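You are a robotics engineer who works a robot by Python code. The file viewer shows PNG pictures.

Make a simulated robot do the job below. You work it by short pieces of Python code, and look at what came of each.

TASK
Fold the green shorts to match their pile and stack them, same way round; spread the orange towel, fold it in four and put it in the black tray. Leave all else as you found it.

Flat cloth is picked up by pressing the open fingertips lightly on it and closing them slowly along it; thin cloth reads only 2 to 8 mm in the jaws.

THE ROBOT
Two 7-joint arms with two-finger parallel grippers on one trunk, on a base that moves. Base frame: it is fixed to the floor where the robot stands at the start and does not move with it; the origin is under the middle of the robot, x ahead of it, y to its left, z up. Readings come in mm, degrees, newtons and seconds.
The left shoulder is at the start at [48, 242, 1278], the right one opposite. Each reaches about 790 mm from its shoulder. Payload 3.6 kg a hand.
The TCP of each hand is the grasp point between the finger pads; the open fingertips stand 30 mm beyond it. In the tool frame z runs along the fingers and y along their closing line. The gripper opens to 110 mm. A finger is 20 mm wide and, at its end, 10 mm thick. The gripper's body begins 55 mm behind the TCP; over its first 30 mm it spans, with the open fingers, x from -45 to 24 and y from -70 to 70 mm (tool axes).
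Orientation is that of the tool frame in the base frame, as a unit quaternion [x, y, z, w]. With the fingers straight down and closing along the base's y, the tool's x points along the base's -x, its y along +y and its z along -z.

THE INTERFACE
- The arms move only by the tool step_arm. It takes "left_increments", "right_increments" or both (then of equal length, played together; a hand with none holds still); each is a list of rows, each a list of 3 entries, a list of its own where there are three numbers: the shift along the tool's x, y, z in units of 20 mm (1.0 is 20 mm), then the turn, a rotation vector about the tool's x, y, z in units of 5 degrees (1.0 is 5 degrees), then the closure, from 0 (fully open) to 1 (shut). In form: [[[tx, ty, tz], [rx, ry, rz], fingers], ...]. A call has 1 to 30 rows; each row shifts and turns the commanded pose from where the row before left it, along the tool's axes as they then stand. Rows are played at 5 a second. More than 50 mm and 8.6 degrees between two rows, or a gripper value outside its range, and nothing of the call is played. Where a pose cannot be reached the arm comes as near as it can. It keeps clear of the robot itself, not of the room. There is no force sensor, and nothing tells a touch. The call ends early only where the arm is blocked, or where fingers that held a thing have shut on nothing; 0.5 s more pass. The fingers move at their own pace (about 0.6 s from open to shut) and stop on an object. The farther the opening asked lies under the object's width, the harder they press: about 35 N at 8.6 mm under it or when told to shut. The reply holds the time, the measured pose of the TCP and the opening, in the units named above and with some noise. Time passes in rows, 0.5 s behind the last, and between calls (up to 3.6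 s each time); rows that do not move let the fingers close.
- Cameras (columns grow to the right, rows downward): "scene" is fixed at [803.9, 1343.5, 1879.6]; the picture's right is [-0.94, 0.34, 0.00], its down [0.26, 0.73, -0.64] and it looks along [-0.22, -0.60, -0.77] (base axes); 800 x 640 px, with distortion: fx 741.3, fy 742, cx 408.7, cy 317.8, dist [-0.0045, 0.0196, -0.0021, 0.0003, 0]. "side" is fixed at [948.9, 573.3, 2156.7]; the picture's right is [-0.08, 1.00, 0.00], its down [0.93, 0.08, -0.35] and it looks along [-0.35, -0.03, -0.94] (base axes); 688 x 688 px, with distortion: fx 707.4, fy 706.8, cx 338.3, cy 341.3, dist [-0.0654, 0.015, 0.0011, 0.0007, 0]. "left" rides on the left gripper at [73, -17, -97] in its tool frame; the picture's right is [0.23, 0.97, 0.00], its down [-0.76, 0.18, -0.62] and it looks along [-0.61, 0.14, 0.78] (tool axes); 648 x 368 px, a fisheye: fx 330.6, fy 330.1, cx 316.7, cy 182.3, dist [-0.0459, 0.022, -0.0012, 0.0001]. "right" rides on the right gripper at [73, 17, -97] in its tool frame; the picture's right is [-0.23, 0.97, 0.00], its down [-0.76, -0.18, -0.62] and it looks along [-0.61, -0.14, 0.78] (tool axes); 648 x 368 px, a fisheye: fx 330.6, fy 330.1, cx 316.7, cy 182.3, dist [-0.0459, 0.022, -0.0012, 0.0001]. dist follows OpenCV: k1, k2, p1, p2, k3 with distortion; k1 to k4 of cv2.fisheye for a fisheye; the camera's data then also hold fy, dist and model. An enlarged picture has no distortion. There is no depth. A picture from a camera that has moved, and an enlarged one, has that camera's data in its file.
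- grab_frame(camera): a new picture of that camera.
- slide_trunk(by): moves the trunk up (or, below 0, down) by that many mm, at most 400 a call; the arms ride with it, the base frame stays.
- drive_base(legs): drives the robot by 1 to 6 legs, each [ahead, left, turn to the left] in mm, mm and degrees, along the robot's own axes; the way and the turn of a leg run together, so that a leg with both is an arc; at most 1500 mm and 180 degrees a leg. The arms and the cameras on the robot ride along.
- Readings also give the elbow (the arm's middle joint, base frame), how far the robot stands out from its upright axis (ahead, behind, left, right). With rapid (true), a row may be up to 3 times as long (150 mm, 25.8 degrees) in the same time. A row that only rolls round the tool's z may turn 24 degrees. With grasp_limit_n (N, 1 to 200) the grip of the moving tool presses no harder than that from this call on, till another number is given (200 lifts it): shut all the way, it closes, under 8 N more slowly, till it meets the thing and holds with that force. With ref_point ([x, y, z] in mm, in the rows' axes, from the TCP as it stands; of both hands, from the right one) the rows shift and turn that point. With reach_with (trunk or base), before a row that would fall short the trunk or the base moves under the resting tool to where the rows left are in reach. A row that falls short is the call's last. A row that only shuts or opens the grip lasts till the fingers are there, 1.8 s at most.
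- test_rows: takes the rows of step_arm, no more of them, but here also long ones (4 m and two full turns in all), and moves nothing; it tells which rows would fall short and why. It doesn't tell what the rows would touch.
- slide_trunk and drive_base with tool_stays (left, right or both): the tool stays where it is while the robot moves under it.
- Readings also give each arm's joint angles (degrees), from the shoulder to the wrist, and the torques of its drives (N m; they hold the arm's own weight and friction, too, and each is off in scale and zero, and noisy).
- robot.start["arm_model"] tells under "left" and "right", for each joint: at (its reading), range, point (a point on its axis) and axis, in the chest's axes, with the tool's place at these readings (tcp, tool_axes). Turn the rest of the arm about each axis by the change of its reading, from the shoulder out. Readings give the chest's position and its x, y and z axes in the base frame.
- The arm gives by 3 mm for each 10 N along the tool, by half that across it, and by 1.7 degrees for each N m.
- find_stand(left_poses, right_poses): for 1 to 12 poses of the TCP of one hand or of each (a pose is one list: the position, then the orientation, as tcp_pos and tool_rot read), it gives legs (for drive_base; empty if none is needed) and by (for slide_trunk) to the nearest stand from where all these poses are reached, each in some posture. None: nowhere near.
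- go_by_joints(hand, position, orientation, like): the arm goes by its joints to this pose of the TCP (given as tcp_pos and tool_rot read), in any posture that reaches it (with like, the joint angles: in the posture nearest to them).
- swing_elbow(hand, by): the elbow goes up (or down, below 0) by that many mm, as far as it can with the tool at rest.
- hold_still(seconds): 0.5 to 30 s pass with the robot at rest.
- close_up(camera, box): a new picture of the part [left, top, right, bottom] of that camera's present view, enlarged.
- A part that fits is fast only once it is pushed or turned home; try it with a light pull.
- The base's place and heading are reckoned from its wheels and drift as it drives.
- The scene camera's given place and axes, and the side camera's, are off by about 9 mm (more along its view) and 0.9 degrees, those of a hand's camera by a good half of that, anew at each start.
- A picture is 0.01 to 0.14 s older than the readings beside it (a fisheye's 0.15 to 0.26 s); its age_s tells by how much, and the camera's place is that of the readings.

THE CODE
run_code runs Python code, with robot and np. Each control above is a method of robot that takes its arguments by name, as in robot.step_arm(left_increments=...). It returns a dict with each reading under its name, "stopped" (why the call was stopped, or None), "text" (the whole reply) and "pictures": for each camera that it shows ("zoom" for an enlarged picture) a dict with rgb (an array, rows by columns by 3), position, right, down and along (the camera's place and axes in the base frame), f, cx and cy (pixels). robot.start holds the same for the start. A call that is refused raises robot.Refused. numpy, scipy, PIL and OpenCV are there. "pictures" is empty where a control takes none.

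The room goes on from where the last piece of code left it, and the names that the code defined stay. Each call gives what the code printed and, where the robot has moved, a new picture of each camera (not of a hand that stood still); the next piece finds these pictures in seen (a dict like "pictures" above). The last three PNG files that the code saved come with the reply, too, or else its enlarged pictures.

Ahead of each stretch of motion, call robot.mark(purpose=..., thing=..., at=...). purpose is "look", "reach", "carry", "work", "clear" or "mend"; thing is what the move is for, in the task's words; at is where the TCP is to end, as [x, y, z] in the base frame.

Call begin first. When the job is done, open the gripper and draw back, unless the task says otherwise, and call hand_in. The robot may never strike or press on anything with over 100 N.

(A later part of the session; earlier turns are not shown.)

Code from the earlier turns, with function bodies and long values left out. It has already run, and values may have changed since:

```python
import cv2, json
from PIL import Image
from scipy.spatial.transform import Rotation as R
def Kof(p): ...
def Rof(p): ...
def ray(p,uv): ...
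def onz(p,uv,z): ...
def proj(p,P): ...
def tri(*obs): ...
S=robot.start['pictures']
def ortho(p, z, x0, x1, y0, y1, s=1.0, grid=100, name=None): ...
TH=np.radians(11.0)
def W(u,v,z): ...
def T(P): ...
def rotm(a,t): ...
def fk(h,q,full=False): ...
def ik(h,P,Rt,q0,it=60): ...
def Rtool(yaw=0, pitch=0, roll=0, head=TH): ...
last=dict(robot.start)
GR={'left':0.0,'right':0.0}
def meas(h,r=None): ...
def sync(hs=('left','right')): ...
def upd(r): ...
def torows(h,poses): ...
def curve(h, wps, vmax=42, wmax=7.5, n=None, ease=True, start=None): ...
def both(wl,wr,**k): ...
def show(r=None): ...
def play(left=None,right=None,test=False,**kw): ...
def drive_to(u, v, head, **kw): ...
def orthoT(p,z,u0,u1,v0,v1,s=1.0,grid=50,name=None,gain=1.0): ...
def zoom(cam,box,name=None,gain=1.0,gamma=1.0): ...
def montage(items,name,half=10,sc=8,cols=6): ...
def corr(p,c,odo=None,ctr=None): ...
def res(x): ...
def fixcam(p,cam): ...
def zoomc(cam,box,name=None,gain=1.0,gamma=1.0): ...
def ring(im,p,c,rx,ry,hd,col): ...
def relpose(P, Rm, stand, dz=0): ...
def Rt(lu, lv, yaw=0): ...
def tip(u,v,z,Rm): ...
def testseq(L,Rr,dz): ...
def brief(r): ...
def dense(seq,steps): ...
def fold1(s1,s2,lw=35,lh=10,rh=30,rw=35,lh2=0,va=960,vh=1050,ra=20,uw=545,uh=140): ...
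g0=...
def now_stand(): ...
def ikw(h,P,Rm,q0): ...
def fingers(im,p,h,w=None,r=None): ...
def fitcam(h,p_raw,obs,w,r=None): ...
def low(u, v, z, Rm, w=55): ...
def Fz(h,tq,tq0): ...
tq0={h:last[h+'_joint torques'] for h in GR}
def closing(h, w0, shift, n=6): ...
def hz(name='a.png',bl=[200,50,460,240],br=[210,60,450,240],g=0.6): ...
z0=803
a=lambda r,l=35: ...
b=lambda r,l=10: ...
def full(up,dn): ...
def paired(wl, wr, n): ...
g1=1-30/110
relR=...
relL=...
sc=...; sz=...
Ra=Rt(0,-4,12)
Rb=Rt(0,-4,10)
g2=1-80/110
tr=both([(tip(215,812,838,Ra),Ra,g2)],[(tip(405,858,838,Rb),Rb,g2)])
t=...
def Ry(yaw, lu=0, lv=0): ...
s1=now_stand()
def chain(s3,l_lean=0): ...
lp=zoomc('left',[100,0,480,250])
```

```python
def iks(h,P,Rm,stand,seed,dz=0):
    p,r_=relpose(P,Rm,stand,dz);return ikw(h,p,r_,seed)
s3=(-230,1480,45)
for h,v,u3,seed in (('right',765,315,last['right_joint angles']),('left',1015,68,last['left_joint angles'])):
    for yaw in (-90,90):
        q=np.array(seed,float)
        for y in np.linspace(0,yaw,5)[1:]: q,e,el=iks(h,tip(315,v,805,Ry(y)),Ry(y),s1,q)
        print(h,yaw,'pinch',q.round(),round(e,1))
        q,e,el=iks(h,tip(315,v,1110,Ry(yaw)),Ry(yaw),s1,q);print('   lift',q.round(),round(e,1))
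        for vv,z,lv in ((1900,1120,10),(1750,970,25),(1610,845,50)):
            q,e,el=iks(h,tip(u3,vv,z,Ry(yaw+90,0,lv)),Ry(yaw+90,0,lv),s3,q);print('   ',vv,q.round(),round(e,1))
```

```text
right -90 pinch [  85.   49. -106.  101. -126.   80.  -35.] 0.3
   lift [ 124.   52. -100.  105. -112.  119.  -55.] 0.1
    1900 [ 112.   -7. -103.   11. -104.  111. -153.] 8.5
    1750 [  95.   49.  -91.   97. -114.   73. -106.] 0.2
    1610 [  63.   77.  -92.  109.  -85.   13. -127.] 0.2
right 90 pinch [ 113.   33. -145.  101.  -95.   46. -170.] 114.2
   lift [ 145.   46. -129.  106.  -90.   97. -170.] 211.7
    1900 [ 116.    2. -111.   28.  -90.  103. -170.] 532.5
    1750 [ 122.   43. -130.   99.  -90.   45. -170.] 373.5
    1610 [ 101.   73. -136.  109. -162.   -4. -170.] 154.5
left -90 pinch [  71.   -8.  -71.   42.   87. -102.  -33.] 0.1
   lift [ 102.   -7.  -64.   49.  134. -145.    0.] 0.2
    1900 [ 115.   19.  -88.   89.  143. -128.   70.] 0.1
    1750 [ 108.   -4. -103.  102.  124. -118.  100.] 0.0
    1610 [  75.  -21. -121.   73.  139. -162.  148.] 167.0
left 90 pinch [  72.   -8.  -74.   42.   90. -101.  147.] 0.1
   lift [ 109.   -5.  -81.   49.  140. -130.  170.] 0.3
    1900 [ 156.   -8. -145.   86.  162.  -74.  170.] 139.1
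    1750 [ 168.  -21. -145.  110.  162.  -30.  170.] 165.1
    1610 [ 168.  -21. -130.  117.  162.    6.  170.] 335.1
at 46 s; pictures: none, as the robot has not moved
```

```python
def chain(s3,lur=25,lul=0,lv0=35,lv1=38):
    Rr=[(tip(400,830,880,Ry(-40,10)),Ry(-40,10),s1),(tip(322,885,840,Ry(-76)),Ry(-76),s1),(tip(322,885,807,Ry(-76)),Ry(-76),s1),(tip(350,765,807,Ry(-76)),Ry(-76),s1),(tip(315,765,805,Ry(-90)),Ry(-90),s1),(tip(300,765,1090,Ry(-90,20)),Ry(-90,20),s1)]
    L=[(tip(220,1000,900,Ry(-30)),Ry(-30),s1),(tip(230,1120,900,Ry(-90)),Ry(-90),s1),(tip(230,1120,900,Ry(-90)),Ry(-90),s1),(tip(315,1015,860,Ry(-90)),Ry(-90),s1),(tip(315,1015,805,Ry(-90)),Ry(-90),s1),(tip(300,1015,1090,Ry(-90,20)),Ry(-90,20),s1)]
    for v,z,lv in ((1890,1085,lv0),(1750,945,lv0),(1622,836,lv1),(1585,870,lv1-8)):
        Rr.append((tip(315,v,z,Ry(0,lur,lv)),Ry(0,lur,lv),s3));L.append((tip(68,v,z,Ry(0,lul,lv)),Ry(0,lul,lv),s3))
    st=[2,1,2,2,3,6,3,3,1]
    return dense(L,st),dense(Rr,st)
for s3 in ((-260,1400,45),(-280,1400,40),(-240,1370,50),(-260,1360,45),(-300,1420,35),(-300,1400,40)):
  for lur,lul in ((15,0),(25,10)):
    print(s3,lur,lul,brief(testseq(*chain(s3,lur,lul),0)))
```

```text
(-260, 1400, 45) 15 0 OK every row is in reach
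(-260, 1400, 45) 25 10 r:row 22, 23, 24 (row 22: joint 5 at its end (1 is at the shoulder); short by
(-280, 1400, 40) 15 0 r:row 17 (row 17: the arm is stretched; short by 5.0 mm and 1.0 degrees; anot
(-280, 1400, 40) 25 10 r:row 23 (row 23: joint 5 at its end (1 is at the shoulder); short by 34.0 mm
(-240, 1370, 50) 15 0 OK every row is in reach
(-240, 1370, 50) 25 10 r:row 22, 23, 24 (row 22: joint 5 at its end (1 is at the shoulder); short by
(-260, 1360, 45) 15 0 r:row 17 (row 17: the arm is stretched; short by 7.0 mm and 1.0 degrees; anot
(-260, 1360, 45) 25 10 r:row 23 (row 23: joint 5 at its end (1 is at the shoulder); short by 50.0 mm
(-300, 1420, 35) 15 0 r:row 17 (row 17: the arm is stretched; short by 23.0 mm and 4.0 degrees; ano
(-300, 1420, 35) 25 10 r:row 17 (row 17: the arm is stretched; short by 8.0 mm and 1.0 degrees; anot
(-300, 1400, 40) 15 0 r:row 17 (row 17: the arm is stretched; short by 16.0 mm and 3.0 degrees; ano
(-300, 1400, 40) 25 10 r:row 23 (row 23: joint 5 at its end (1 is at the shoulder); short by 4.0 mm
at 46 s; pictures: scene, side
```

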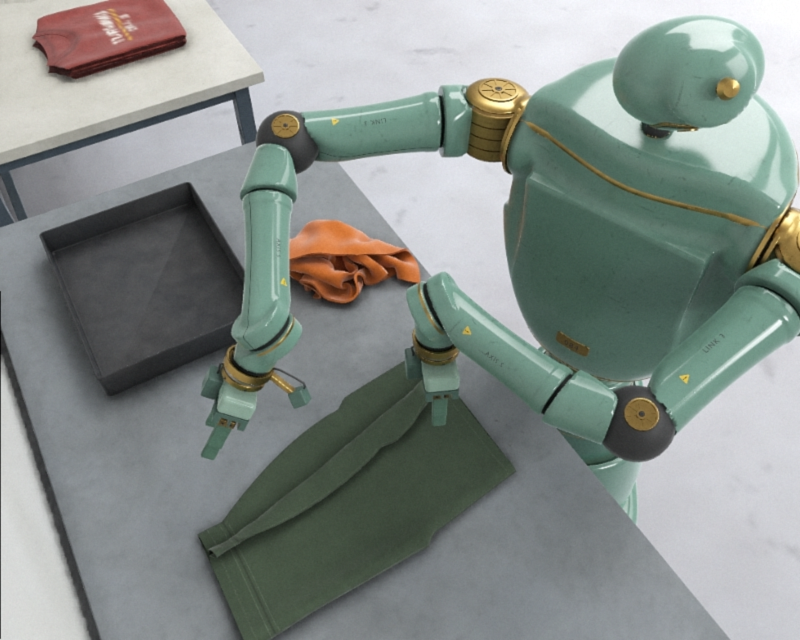

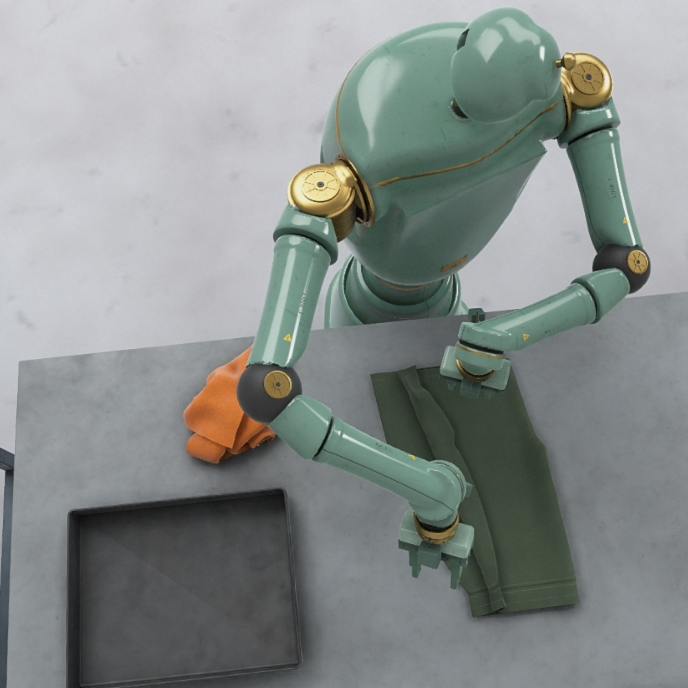

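```python
Rs=Ry(-76);g2=1-96/110
robot.mark(purpose='mend',thing='green shorts, turned-back side seam',at=tip(321,888,806,Rs).tolist())
tr=both([(tip(220,1020,900,Ry(-45)),Ry(-45),g0),(tip(265,1130,885,Ry(-90)),Ry(-90),g0)],[(tip(400,830,885,Ry(-35,10)),Ry(-35,10),0.3),(tip(321,888,840,Rs),Rs,g2)])
tr['right']+=[(tip(321,888,z,Rs),Rs,g2) for z in (824,814,809)]
r=play(**tr);show();tq0['right']=last['right_joint torques']
r=play(right=[(tip(321,888,z,Rs),Rs,g2) for z in (806,804)]);show();print(Fz('right',last['right_joint torques'],tq0['right']))
p=zoom('right',[100,40,540,260],'a.png',1,0.6)
```

```text
left T [ 265.2 1131.   914.4] err [ 0.2  1.  -0.6] rot err 0.4 w 54.6 q [68.2, 14.7, -58.4, 75.2, 101.6, -128.1, -17.8] elb [  -1.4 1236.  1059. ]
right T [321.1 889.2 838.5] err [ 0.1  1.2 -0.5] rot err 0.2 w 96.3 q [85.2, 28.4, -102.7, 84.9, -124.1, 83.7, -46.6] elb [ 253.  625. 1129.]
t 49.7 stopped None base [172.6, 662.6, 33.2] [-208.9  829.7] chest [-161.8  850.1 1199.9]
left T [ 265.2 1131.   914.4] err [ 0.2  1.  -0.6] rot err 0.4 w 54.6 q [68.2, 14.7, -58.4, 75.2, 101.6, -128.1, -17.8] elb [  -1.4 1236.  1059. ]
right T [321.4 888.8 833.7] err [ 0.4  0.8 -0.3] rot err 0.3 w 96.3 q [84.7, 28.2, -102.8, 84.4, -124.3, 83.1, -46.7] elb [ 252.3  626.4 1125.9]
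t 50.4 stopped None base [172.6, 662.6, 33.2] [-208.9  829.7] chest [-161.9  850.1 1199.9]
0.5765638435326932
at 50 s; pictures: scene, right, left, side, a.png
```

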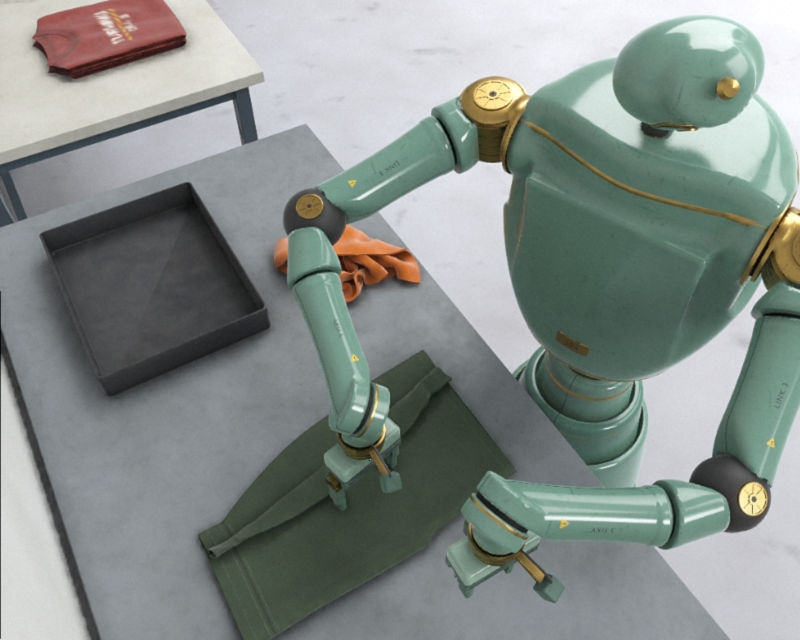

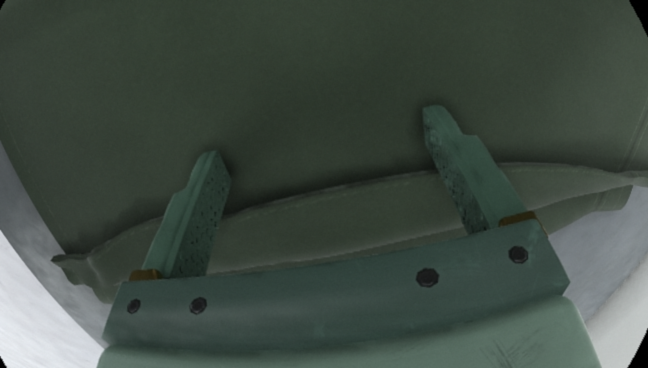

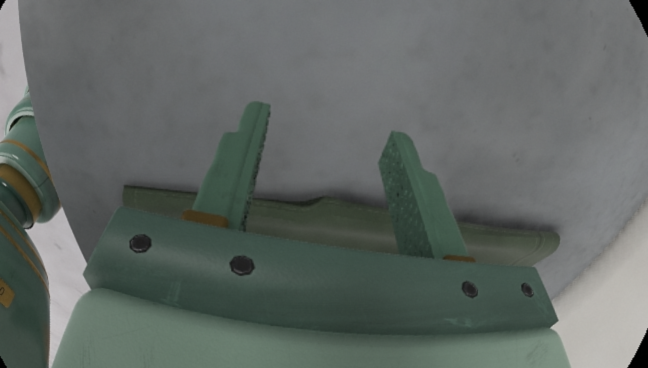

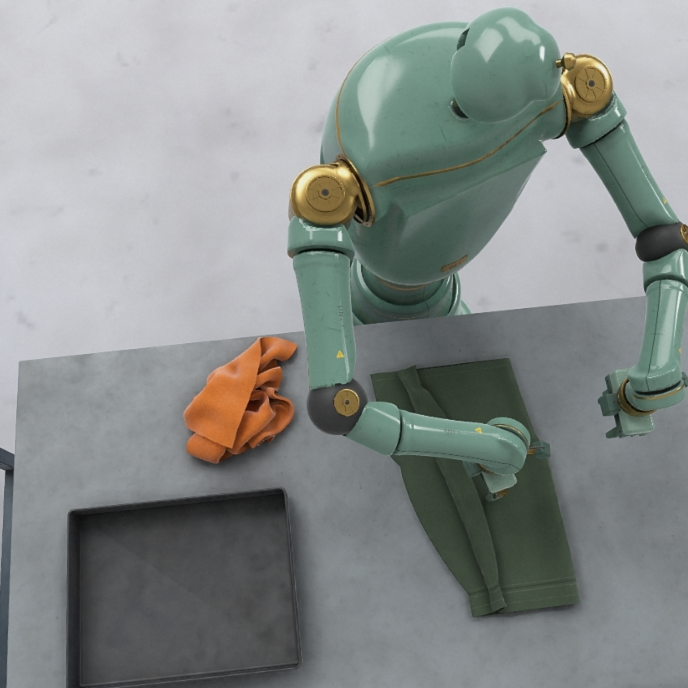

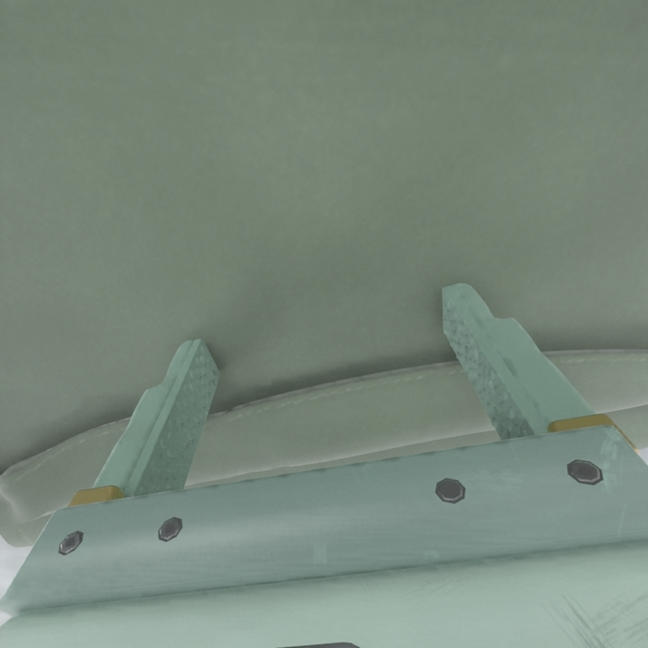

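```python
robot.mark(purpose='mend',thing='green shorts, turned-back side seam',at=tip(345,790,804,Rs).tolist())
r=play(right=curve('right',[(tip(345,790,804.5,Rs),Rs,g2)],vmax=13));show()
def views(z=806,u0=40,u1=640,v0=660,v1=1120,s=1.2,name='a.png',bs=[350,300,688,640],bc=[170,300,560,640],gain=1.5):
    global sz,sc
    sz=zoomc('side',bs);sc=zoomc('scene',bc)
    Image.fromarray(np.hstack([orthoT(p,z,u0,u1,v0,v1,s,gain=gain) for p in (sz,sc)])).save(name)
views()
```

```text
left T [ 265.1 1130.8  914.6] err [ 0.1  0.8 -0.4] rot err 0.4 w 54.6 q [68.2, 14.7, -58.4, 75.2, 101.6, -128.1, -17.8] elb [  -1.4 1236.  1059. ]
right T [345.7 790.9 834.7] err [0.7 0.9 0.2] rot err 0.4 w 96.3 q [85.4, 43.4, -104.0, 91.3, -123.0, 80.2, -53.9] elb [ 241.3  544.9 1137.8]
t 52.8 stopped None base [172.6, 662.6, 33.2] [-208.9  829.7] chest [-161.9  849.8 1200. ]
at 53 s; pictures: scene, right, side, a.png
```

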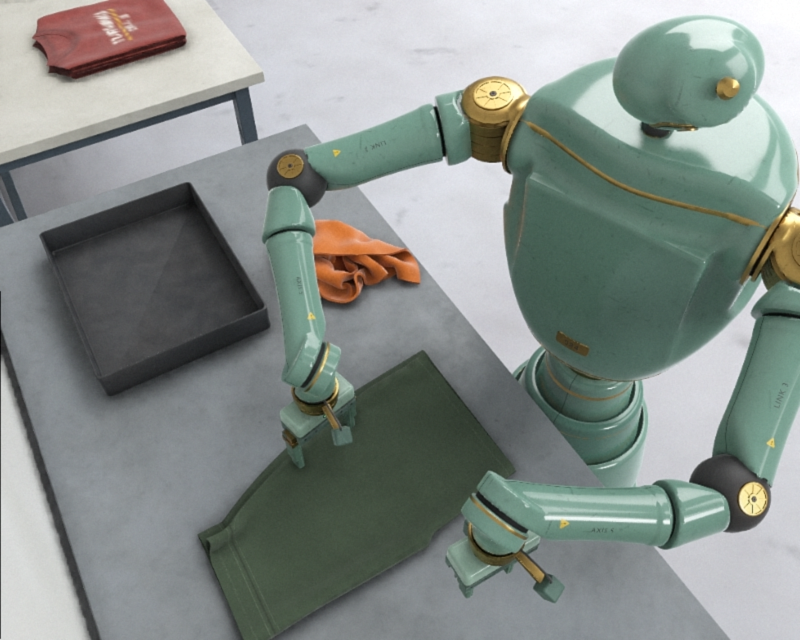

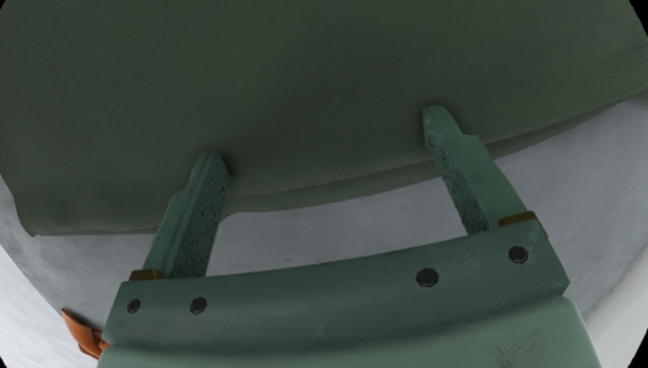

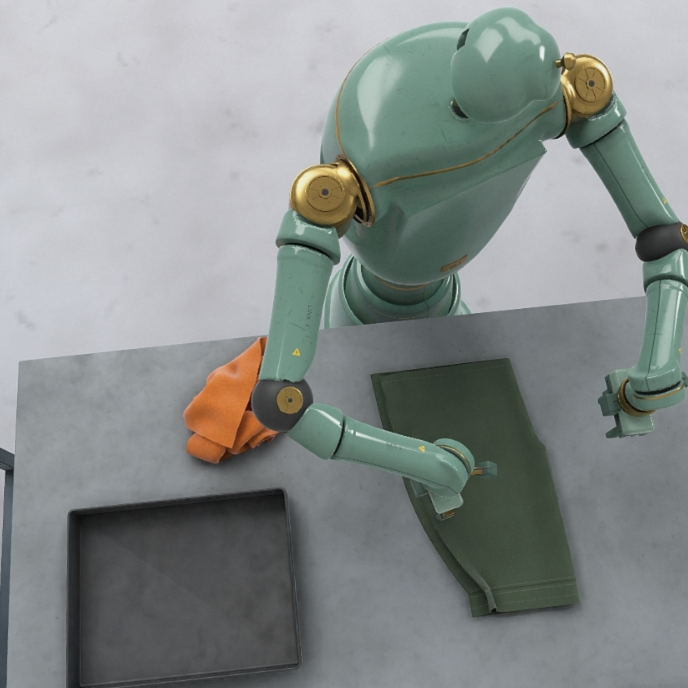

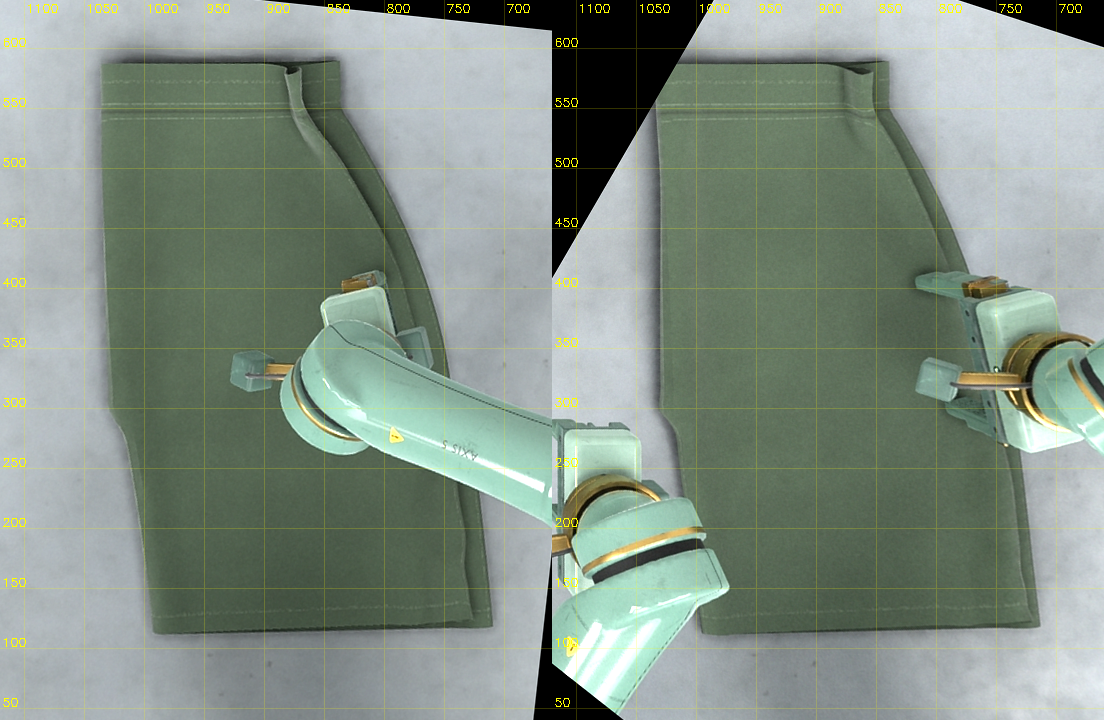

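```python
def zz(cam,P,half,z=None):
    p=fixcam(robot.grab_frame(camera=cam)['pictures'][cam],cam) if cam in('left','right') else fixcam(S[cam],cam)
    c=proj(p,P);H,Wd=p['rgb'].shape[:2]
    return zoomc(cam,[max(0,c[0]-half),max(0,c[1]-half),min(Wd,c[0]+half),min(H,c[1]+half)])
def strip(ps,name='a.png',sz=420,g=0.65):
    Image.fromarray(np.hstack([cv2.resize(np.clip(255*(p['rgb']/255.)**g,0,255).astype(np.uint8),(int(sz*p['rgb'].shape[1]/p['rgb'].shape[0]),sz),interpolation=cv2.INTER_AREA) for p in ps])).save(name)
strip([zz('side',W(555,870,810),40),zz('scene',W(555,870,810),40),zz('side',W(150,740,810),40)])
strip([zz('left',W(560,950,810),50),zz('right',W(130,740,805),50)],'b.png')
```

```text
at 53 s; pictures: a.png, b.png
```

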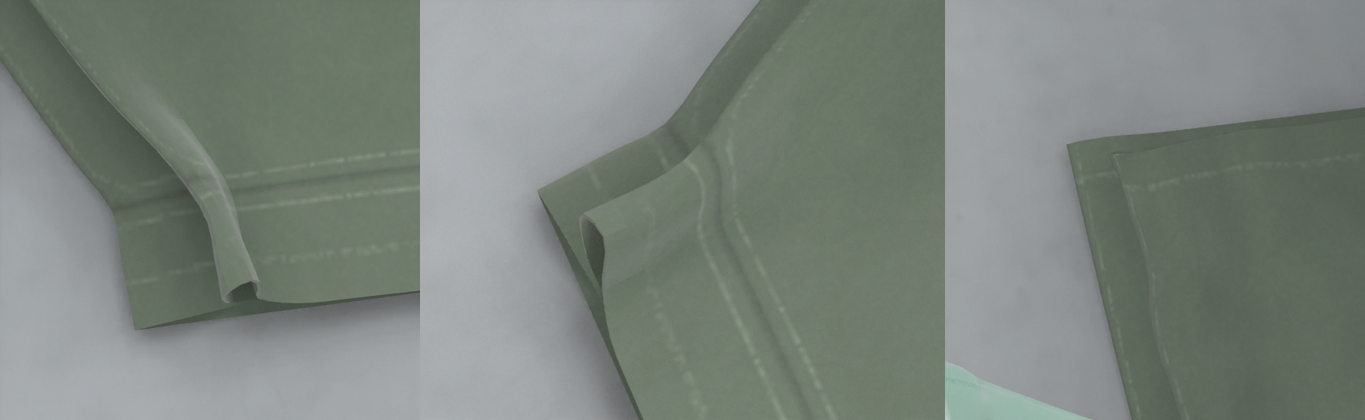

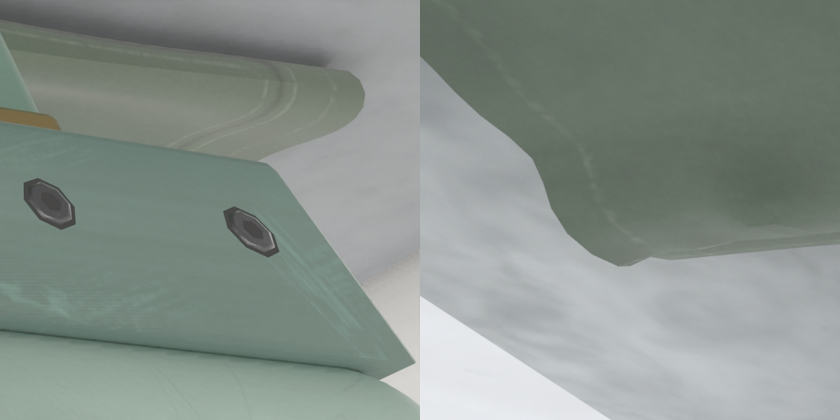

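```python
pr_=fixcam(seen['right'],'right')
print('notch bottom',T(onz(pr_,(237,212),802)),'edge bottom',T(onz(pr_,(300,207),802)),'edge top',T(onz(pr_,(300,189),807)),T(onz(pr_,(250,197),807)))
R9=Ry(-90);g3=1-64/110
robot.mark(purpose='reach',thing='green shorts, cross-fold line',at=tip(319,772,802,R9).tolist())
tr=both([(tip(310,1030,850,R9),R9,g3),(tip(319,1004,822,R9),R9,g3),(tip(319,1004,810,R9),R9,g3)],[(tip(338,785,822,Ry(-80)),Ry(-80),g3),(tip(319,771,818,R9),R9,g3),(tip(319,771,808,R9),R9,g3)],vmax=22)
r=play(**tr);show();tq0={h:last[h+'_joint torques'] for h in GR}
r=play(left=[(tip(319,1004,z,R9),R9,g3) for z in (806,802)],right=[(tip(319,771,z,R9),R9,g3) for z in (803,799)]);show()
print({h:round(Fz(h,last[h+'_joint torques'],tq0[h]),1) for h in GR})
```

```text
notch bottom [301.3 747.2 802. ] edge bottom [336.1 751.5 802. ] edge top [336.6 768.  807. ] [311.2 762.6 807. ]
left T [ 319.8 1004.4  840.1] err [0.8 0.4 0.1] rot err 0.2 w 61.8 q [69.2, -12.0, -63.2, 39.5, 80.9, -105.0, -33.2] elb [  47.6 1100.  1065.9]
right T [320.  771.9 837.8] err [ 1.   0.9 -0.2] rot err 0.3 w 64.4 q [84.0, 48.6, -102.7, 99.9, -127.3, 81.6, -36.1] elb [ 231.9  517.1 1136.9]
t 55.5 stopped None base [172.6, 662.6, 33.2] [-208.9  829.7] chest [-161.9  849.9 1200. ]
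left T [ 319.3 1003.5  836.9] err [ 0.3 -0.5  4.9] rot err 0.3 w 64.2 q [69.0, -12.4, -63.4, 38.6, 80.3, -104.0, -34.1] elb [  47.2 1097.1 1065.1]
right T [319.  771.9 830.5] err [0.  0.9 1.5] rot err 0.4 w 64.4 q [83.0, 48.1, -102.8, 99.0, -127.5, 80.6, -35.9] elb [ 231.3  519.4 1133. ]
t 56.5 stopped None base [172.6, 662.6, 33.2] [-208.9  829.7] chest [-163.3  849.6 1200.4]
{'left': 10.8, 'right': 1.9}
at 57 s; pictures: scene, right, left, side
```

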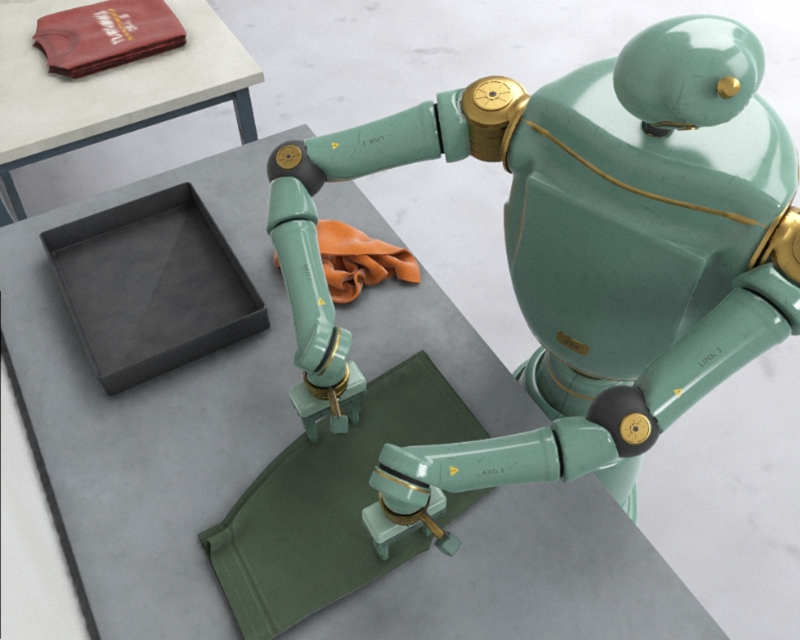

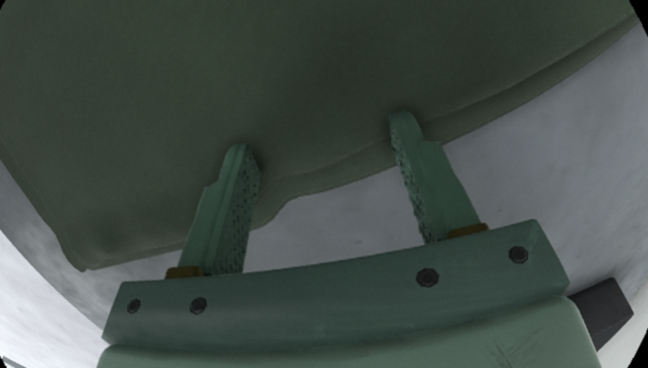

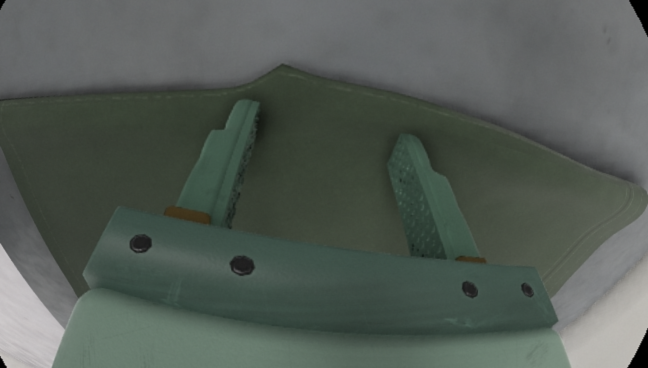

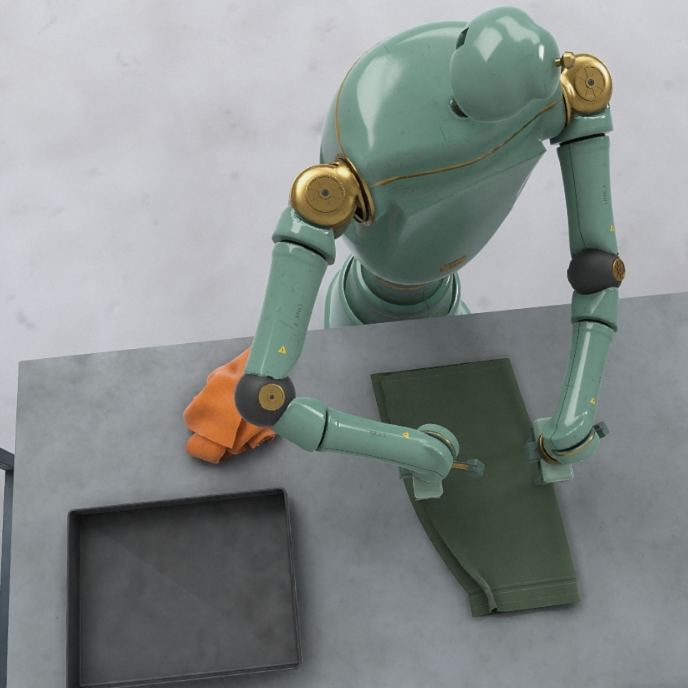

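```python
robot.mark(purpose='work',thing='green shorts, pinch on the cross-fold line',at=tip(319,781,800,R9).tolist())
r=play(right=[(tip(319,773,806,R9),R9,g3),(tip(319,781,806,R9),R9,g3),(tip(319,781,801,R9),R9,g3),(tip(319,781,797.5,R9),R9,g3),(tip(319,781,797.5,R9),R9,g3)]+[(tip(319,781,797.5,R9),R9,1-w/110) for w in (57,50,43,36,29,22,15,0,0,0)],
       left=[(tip(319,1004,804,R9),R9,g3)]*5+[(tip(319,1004,804,R9),R9,1-w/110) for w in (57,50,43,36,29,22,15,0,0,0)])
show();hz(bl=[180,0,480,260],br=[190,30,470,280])
strip([zz('side',W(319,780,810),70),zz('scene',W(319,780,810),70),zz('scene',W(319,1020,810),70)],'b.png')
```

```text
left T [ 319.2 1003.4  837. ] err [ 0.2 -0.6  3. ] rot err 0.5 w 8.5 q [68.8, -12.0, -63.3, 39.4, 80.2, -104.1, -33.5] elb [  46.6 1099.2 1064.1]
right T [319.7 782.4 829.9] err [0.7 1.4 2.4] rot err 0.3 w 8.6 q [83.1, 46.3, -102.7, 98.0, -127.7, 81.3, -35.4] elb [ 235.3  528.7 1132. ]
t 65.7 stopped None base [172.6, 662.6, 33.2] [-208.9  829.7] chest [-162.9  849.9 1200.3]
at 66 s; pictures: scene, right, left, side, a.png, b.png
```

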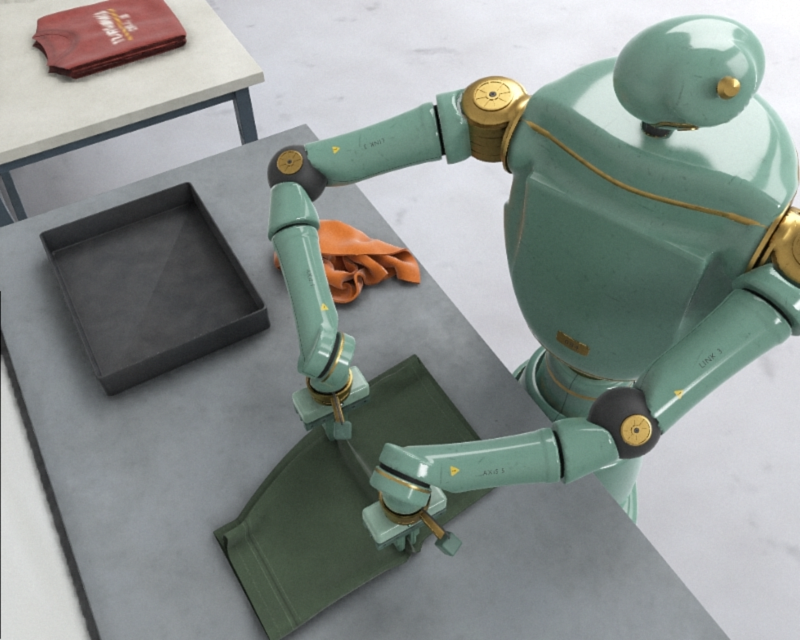

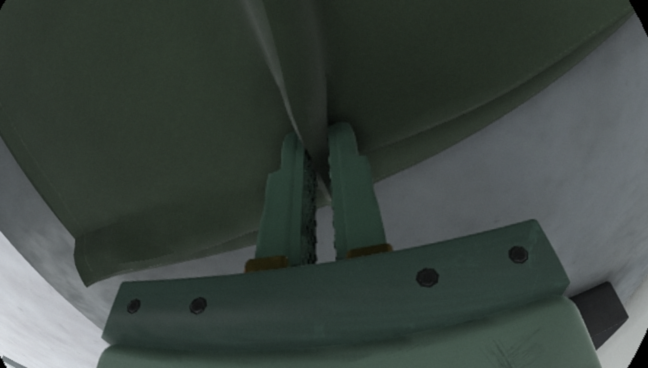

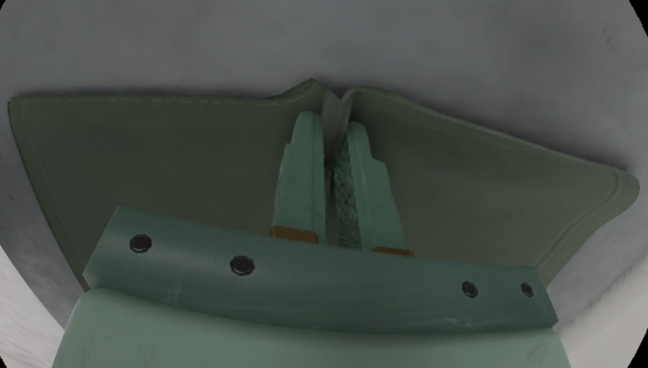

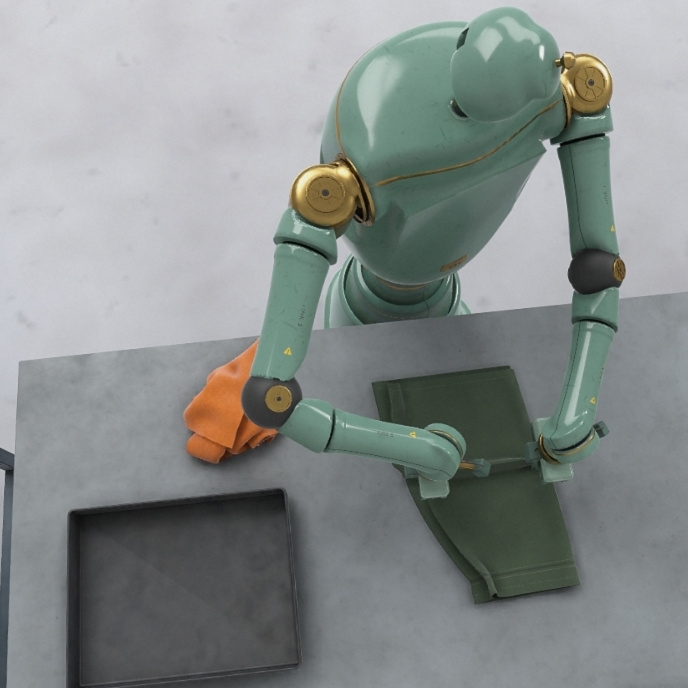

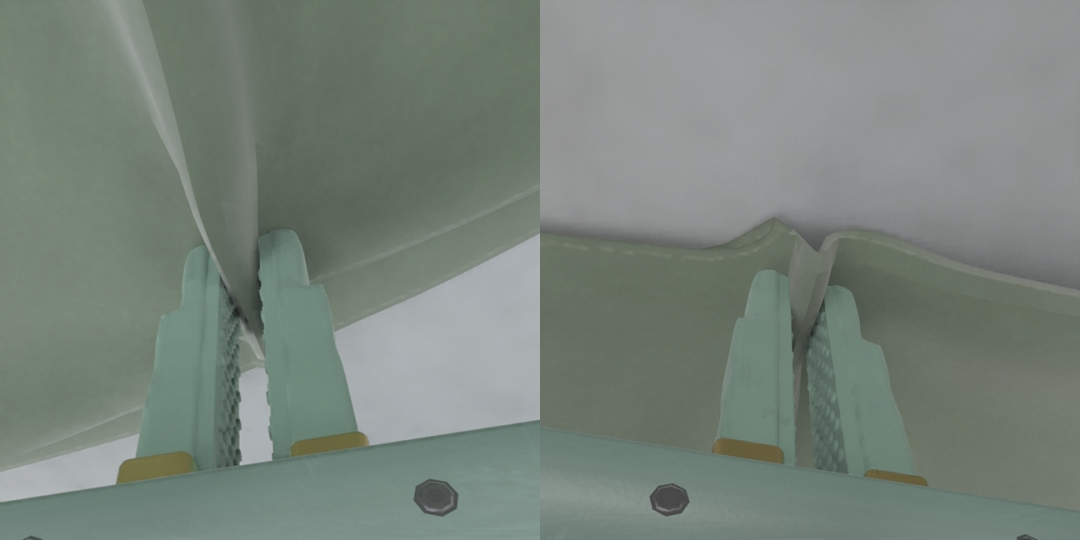

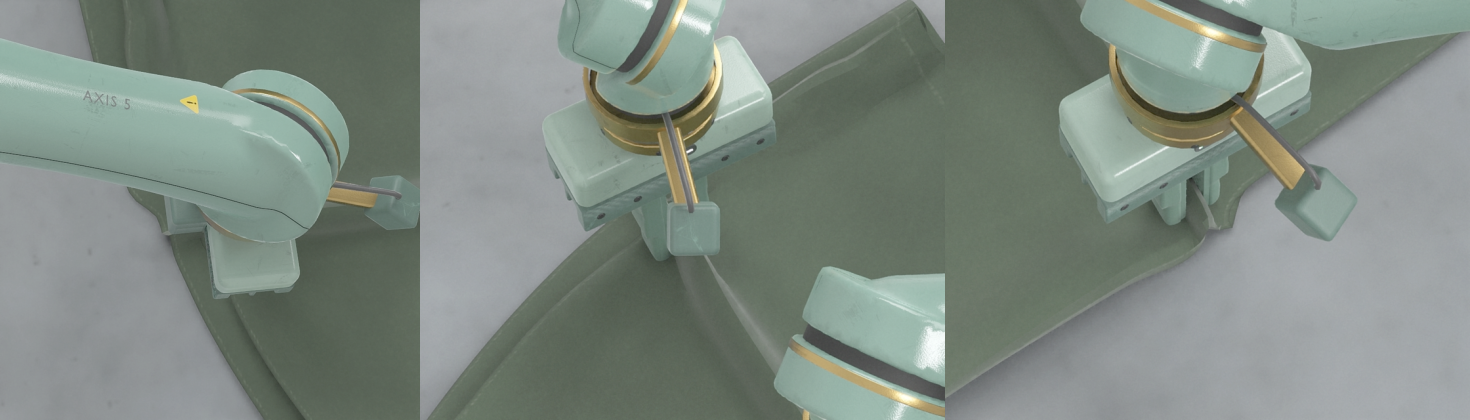

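```python
s1=now_stand();s3=(-250,1392,47)
SEP=223
def pair(mu,mv,z,ang,lean,lur=0,lul=0):
    # ang: turn of the fold line from its present direction; lean: fingers toward the waist side
    d=np.array([-np.sin(np.radians(ang)),np.cos(np.radians(ang))])
    out=[]
    for s,l in ((1,lul),(-1,lur)):
        Rm=R.from_euler('z',ang-90,degrees=True).as_matrix()@Ry(0,l,lean)
        out.append((tip(mu+s*d[0]*SEP/2,mv+s*d[1]*SEP/2,z,Rm),Rm,1))
    return out
def to_here(p,s): return relpose(p[0],p[1],s)+(1,)
endL,endR=[to_here(p,s3) for p in pair(186,1885,1110,90,35,15,0)]
mid=T((endL[0]+30*endL[1][:,2]+endR[0]+30*endR[1][:,2])/2);angE=90-(s3[2]-s1[2]);print(mid,angE)
keys=[(319,892.5,830,0,0,0),(315,893,920,0,3,0),(312,905,1020,6,10,2),(325,950,1085,22,20,6),(355,1025,1106,44,28,11),(mid[0],mid[1],1110,angE,35,15)]
wl=[pair(*k)[0] for k in keys];wr=[pair(*k)[1] for k in keys]
tr=paired(wl,wr,[1.5,3,3.5,4,4,4])
lay=[(186,1860,1050,90,35,15),(186,1750,940,90,35,15),(186,1622,836,90,38,12),(186,1585,870,90,30,12)]
t=play(test=True,left=tr['left']+[to_here(pair(*k)[0],s3) for k in lay],right=tr['right']+[to_here(pair(*k)[1],s3) for k in lay])
if brief(t).startswith('OK'):
    robot.mark(purpose='carry',thing='green shorts, fold crosswise and carry to the pile',at=endL[0].tolist())
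    r=play(**tr);show()
    strip([zz('side',W(390,1100,980),130),zz('scene',W(390,1100,950),150)],'a.png',540)
```

```text
[ 393.7 1094.4 1110. ] 65.2
every row is in reach
left T [ 285.6 1126.4 1134. ] err [ 0.4  0.9 -0.6] rot err 0.2 w 7.9 q [108.0, 11.7, -86.8, 83.5, 121.0, -141.1, 72.7] elb [  34.1 1229.1 1254.3]
right T [ 480.8 1036.8 1134. ] err [-0.1  1.1  0.3] rot err 0.4 w 7.5 q [107.8, 12.2, -91.4, 54.9, -119.9, 73.6, -102.5] elb [ 244.7  714.4 1251. ]
t 70.4 stopped None base [172.6, 662.6, 33.2] [-208.9  829.7] chest [-161.9  850.1 1199.9]
at 71 s; pictures: scene, right, left, side, a.png
```

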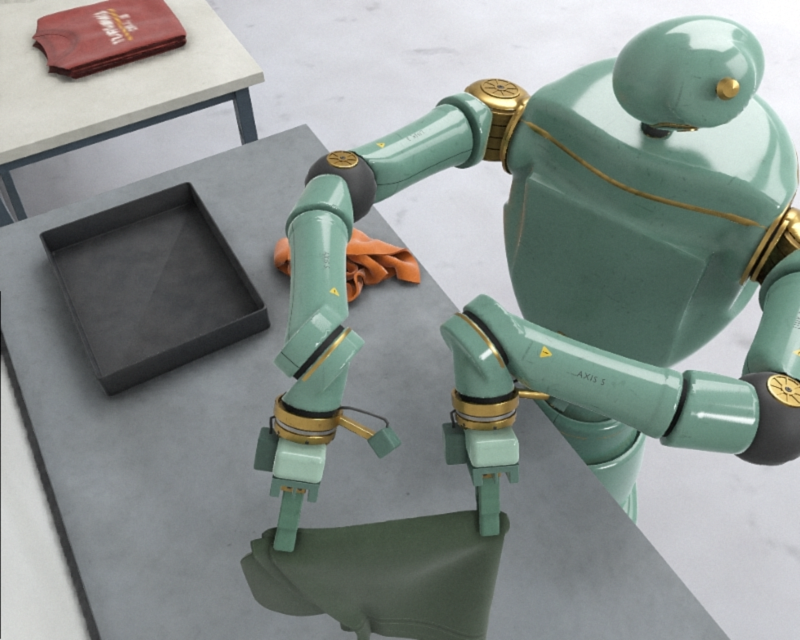

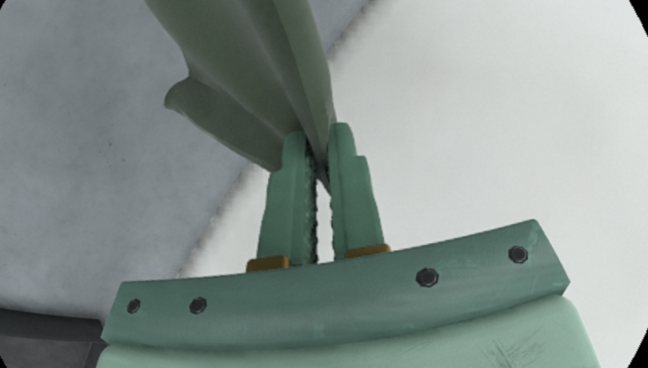

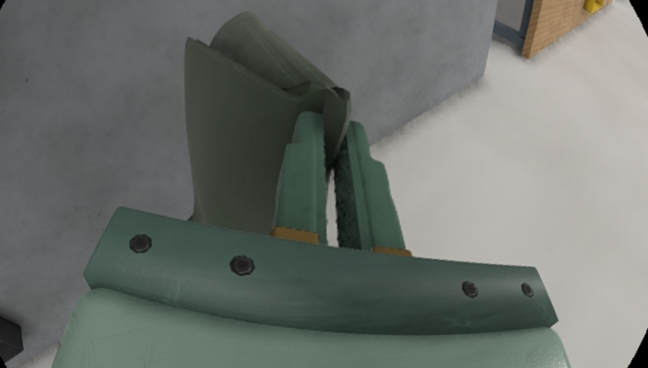

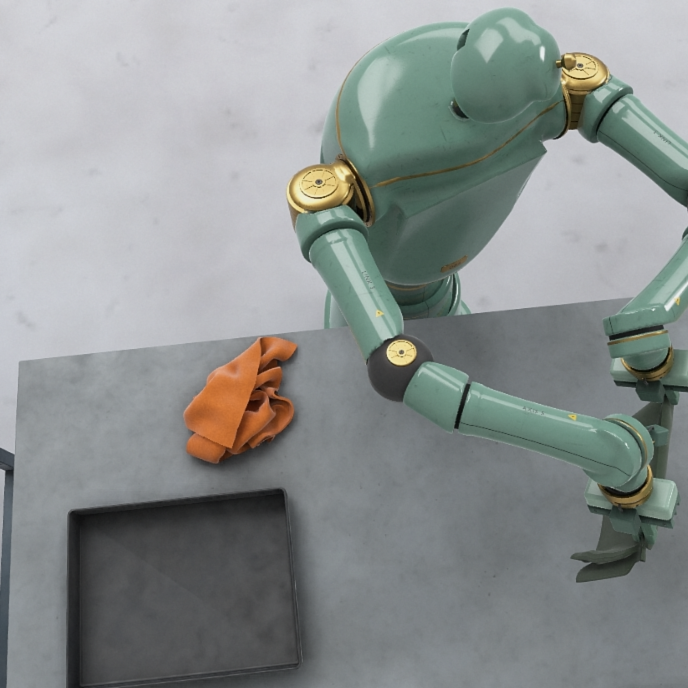

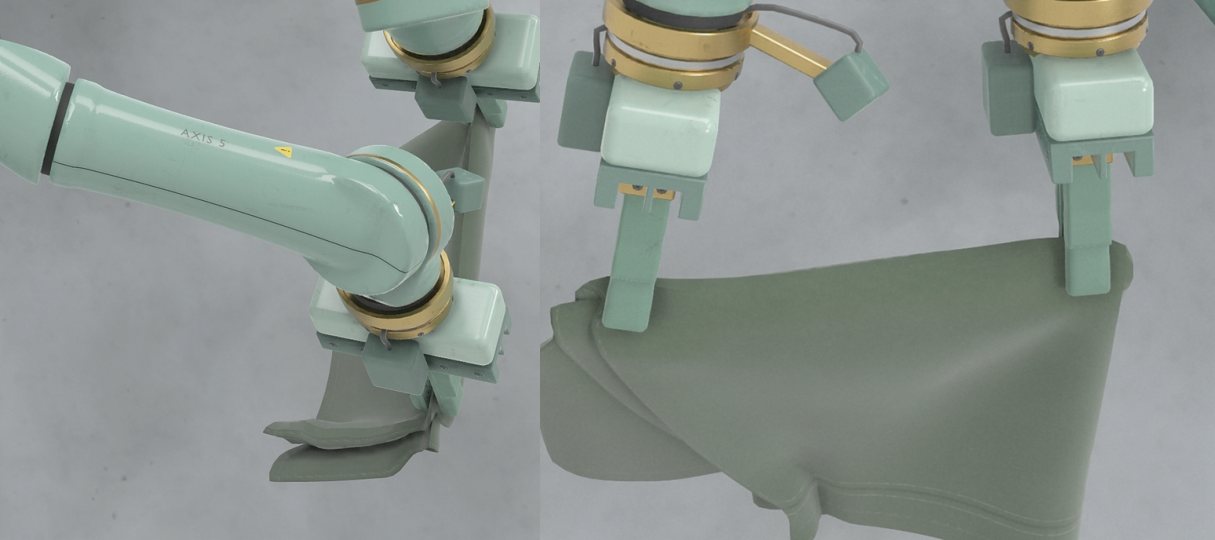

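```python
robot.mark(purpose='carry',thing='green shorts to their pile',at=pair(186,1885,1110,90,35,15,0)[0][0].tolist())
r=drive_to(*s3);show()
```

```text
leg [287.7 490.   24.8]
left T [  75.8 1862.  1133.7] err [0. 0. 0.] rot err 0.0 w 7.9 q [107.9, 11.8, -86.7, 83.6, 120.9, -141.1, 72.6] elb [-195.6 1849.2 1254. ]
right T [ 291.1 1862.6 1133.3] err [0. 0. 0.] rot err 0.0 w 7.4 q [107.6, 12.5, -91.3, 55.2, -120.0, 73.3, -102.2] elb [ 213.4 1470.5 1249.8]
t 76.9 stopped None base [28.5, 1203.0, 58.2] [-247.3 1387.7] chest [-213.  1422.8 1200.1]
at 77 s; pictures: scene, right, left, side
```

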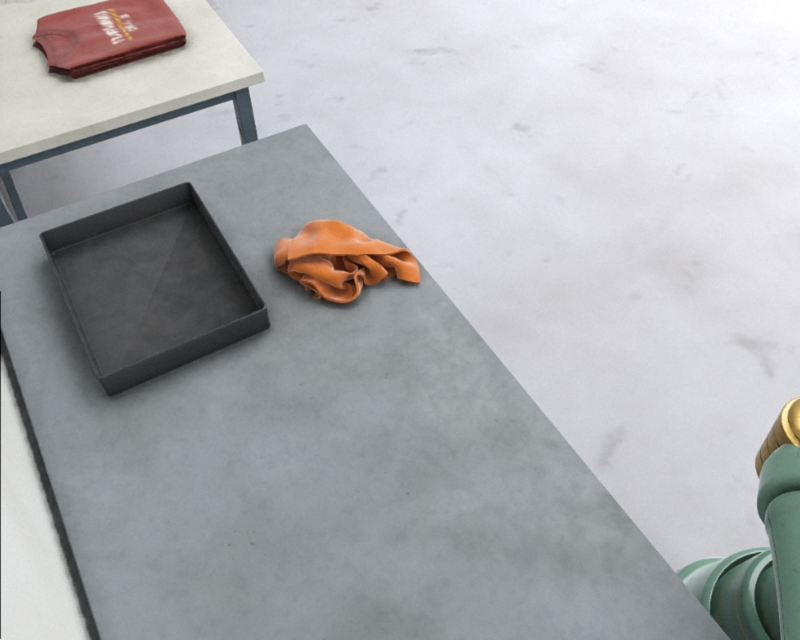

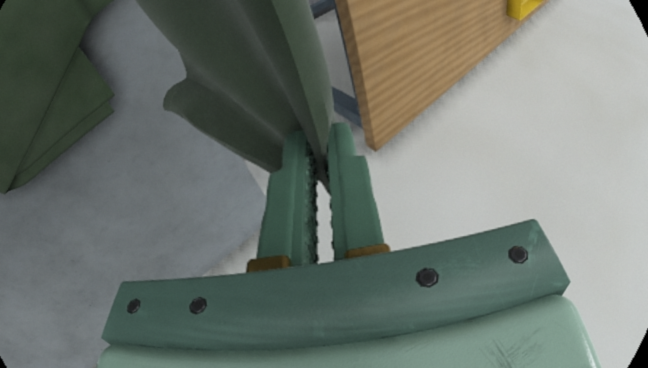

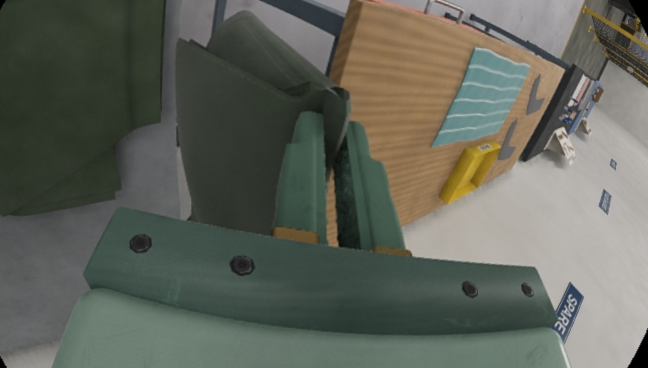

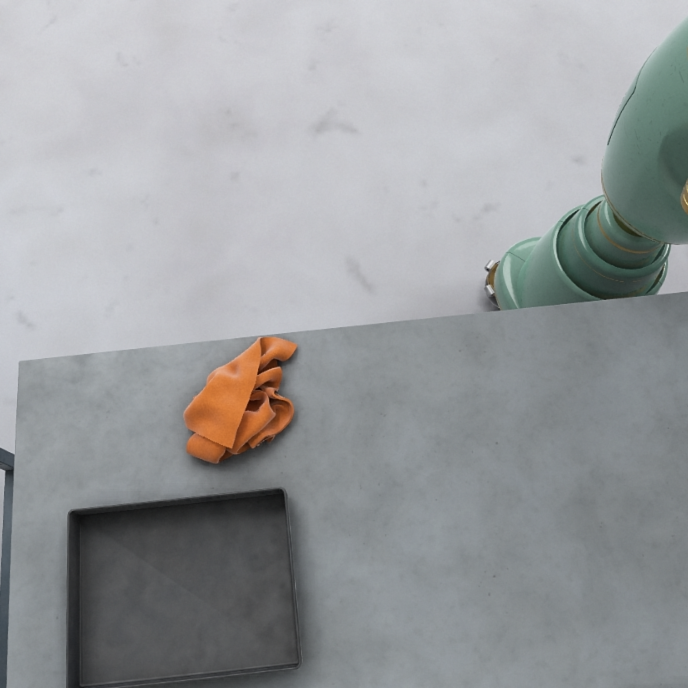

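```python
S4=dict(seen)
pa=fixcam(S4['left'],'left');pb=fixcam(S4['right'],'right')
Image.fromarray(np.hstack([orthoT(p,820,0,400,1540,1940,1.4,gain=2.0) for p in (pa,pb)])).save('a.png')
for k,a_,b_ in (('hemtop',(121,189),(113,96)),('hemlow',(115,198),(112,111)),('foldfar',(3,216),(5,193))):
    X,e=tri((pa,a_),(pb,b_));print(k,T(X),e)
print('waist far corner',T(onz(pa,(161,122),820)))
```

```text
hemtop [ 329.4 1790.9  820.9] [2.6, 2.6]
hemlow [ 344.5 1778.7  820. ] [2.5, 2.5]
foldfar [ 320.8 1596.3  824. ] [0.0, 0.0]
waist far corner [ 230.1 1862.4  820. ]
at 77 s; pictures: a.png
```

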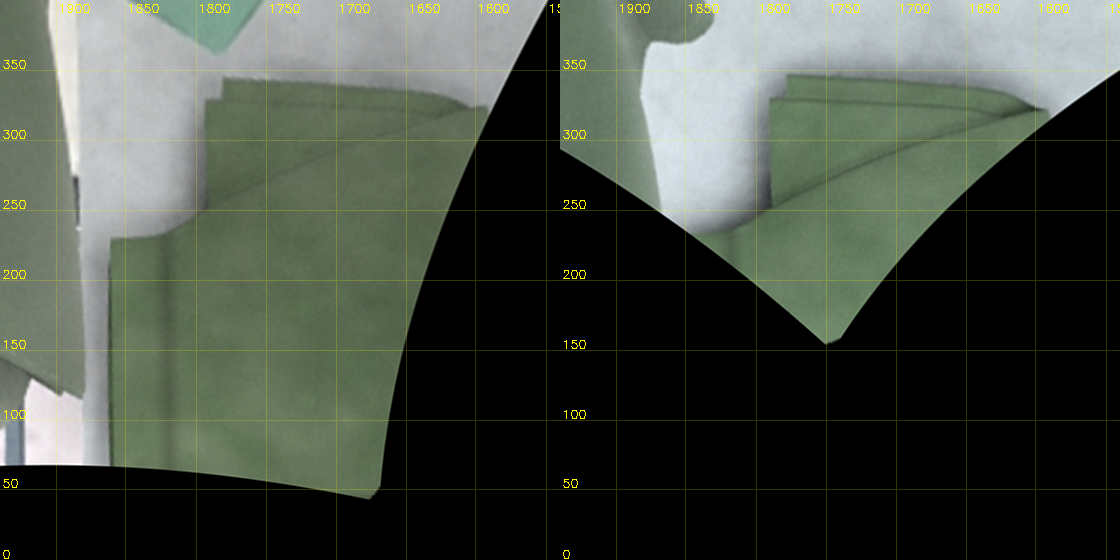

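```python
lay=[(182,1882,1056,90,35,15),(181,1840,1000,90,35,15),(181,1732,906,90,36,13),(181,1655,855,90,38,12),(181,1626,840,90,40,12)]
tr=paired([pair(*k)[0] for k in lay],[pair(*k)[1] for k in lay],[2,3,5.5,4,2])
if brief(play(test=True,**tr)).startswith('OK'):
    robot.mark(purpose='carry',thing='green shorts onto their pile',at=tr['left'][-1][0].tolist())
    r=play(**tr);show()
```

```text
every row is in reach
left T [  69.9 1607.2  865.2] err [0.4 0.5 2.2] rot err 0.7 w 8.8 q [81.7, -21.9, -113.3, 79.2, 107.4, -134.7, 109.8] elb [ -94.4 1699.3 1109.9]
right T [ 283.8 1607.7  863.6] err [-2.5  0.6  1.1] rot err 0.5 w 7.7 q [74.1, 59.2, -97.3, 109.5, -157.0, 42.2, -62.4] elb [ 276.5 1223.7 1121.1]
t 84.2 stopped None base [28.5, 1203.0, 58.2] [-247.3 1387.7] chest [-214.4 1422.7 1201. ]
at 84 s; pictures: scene, right, left, side
```

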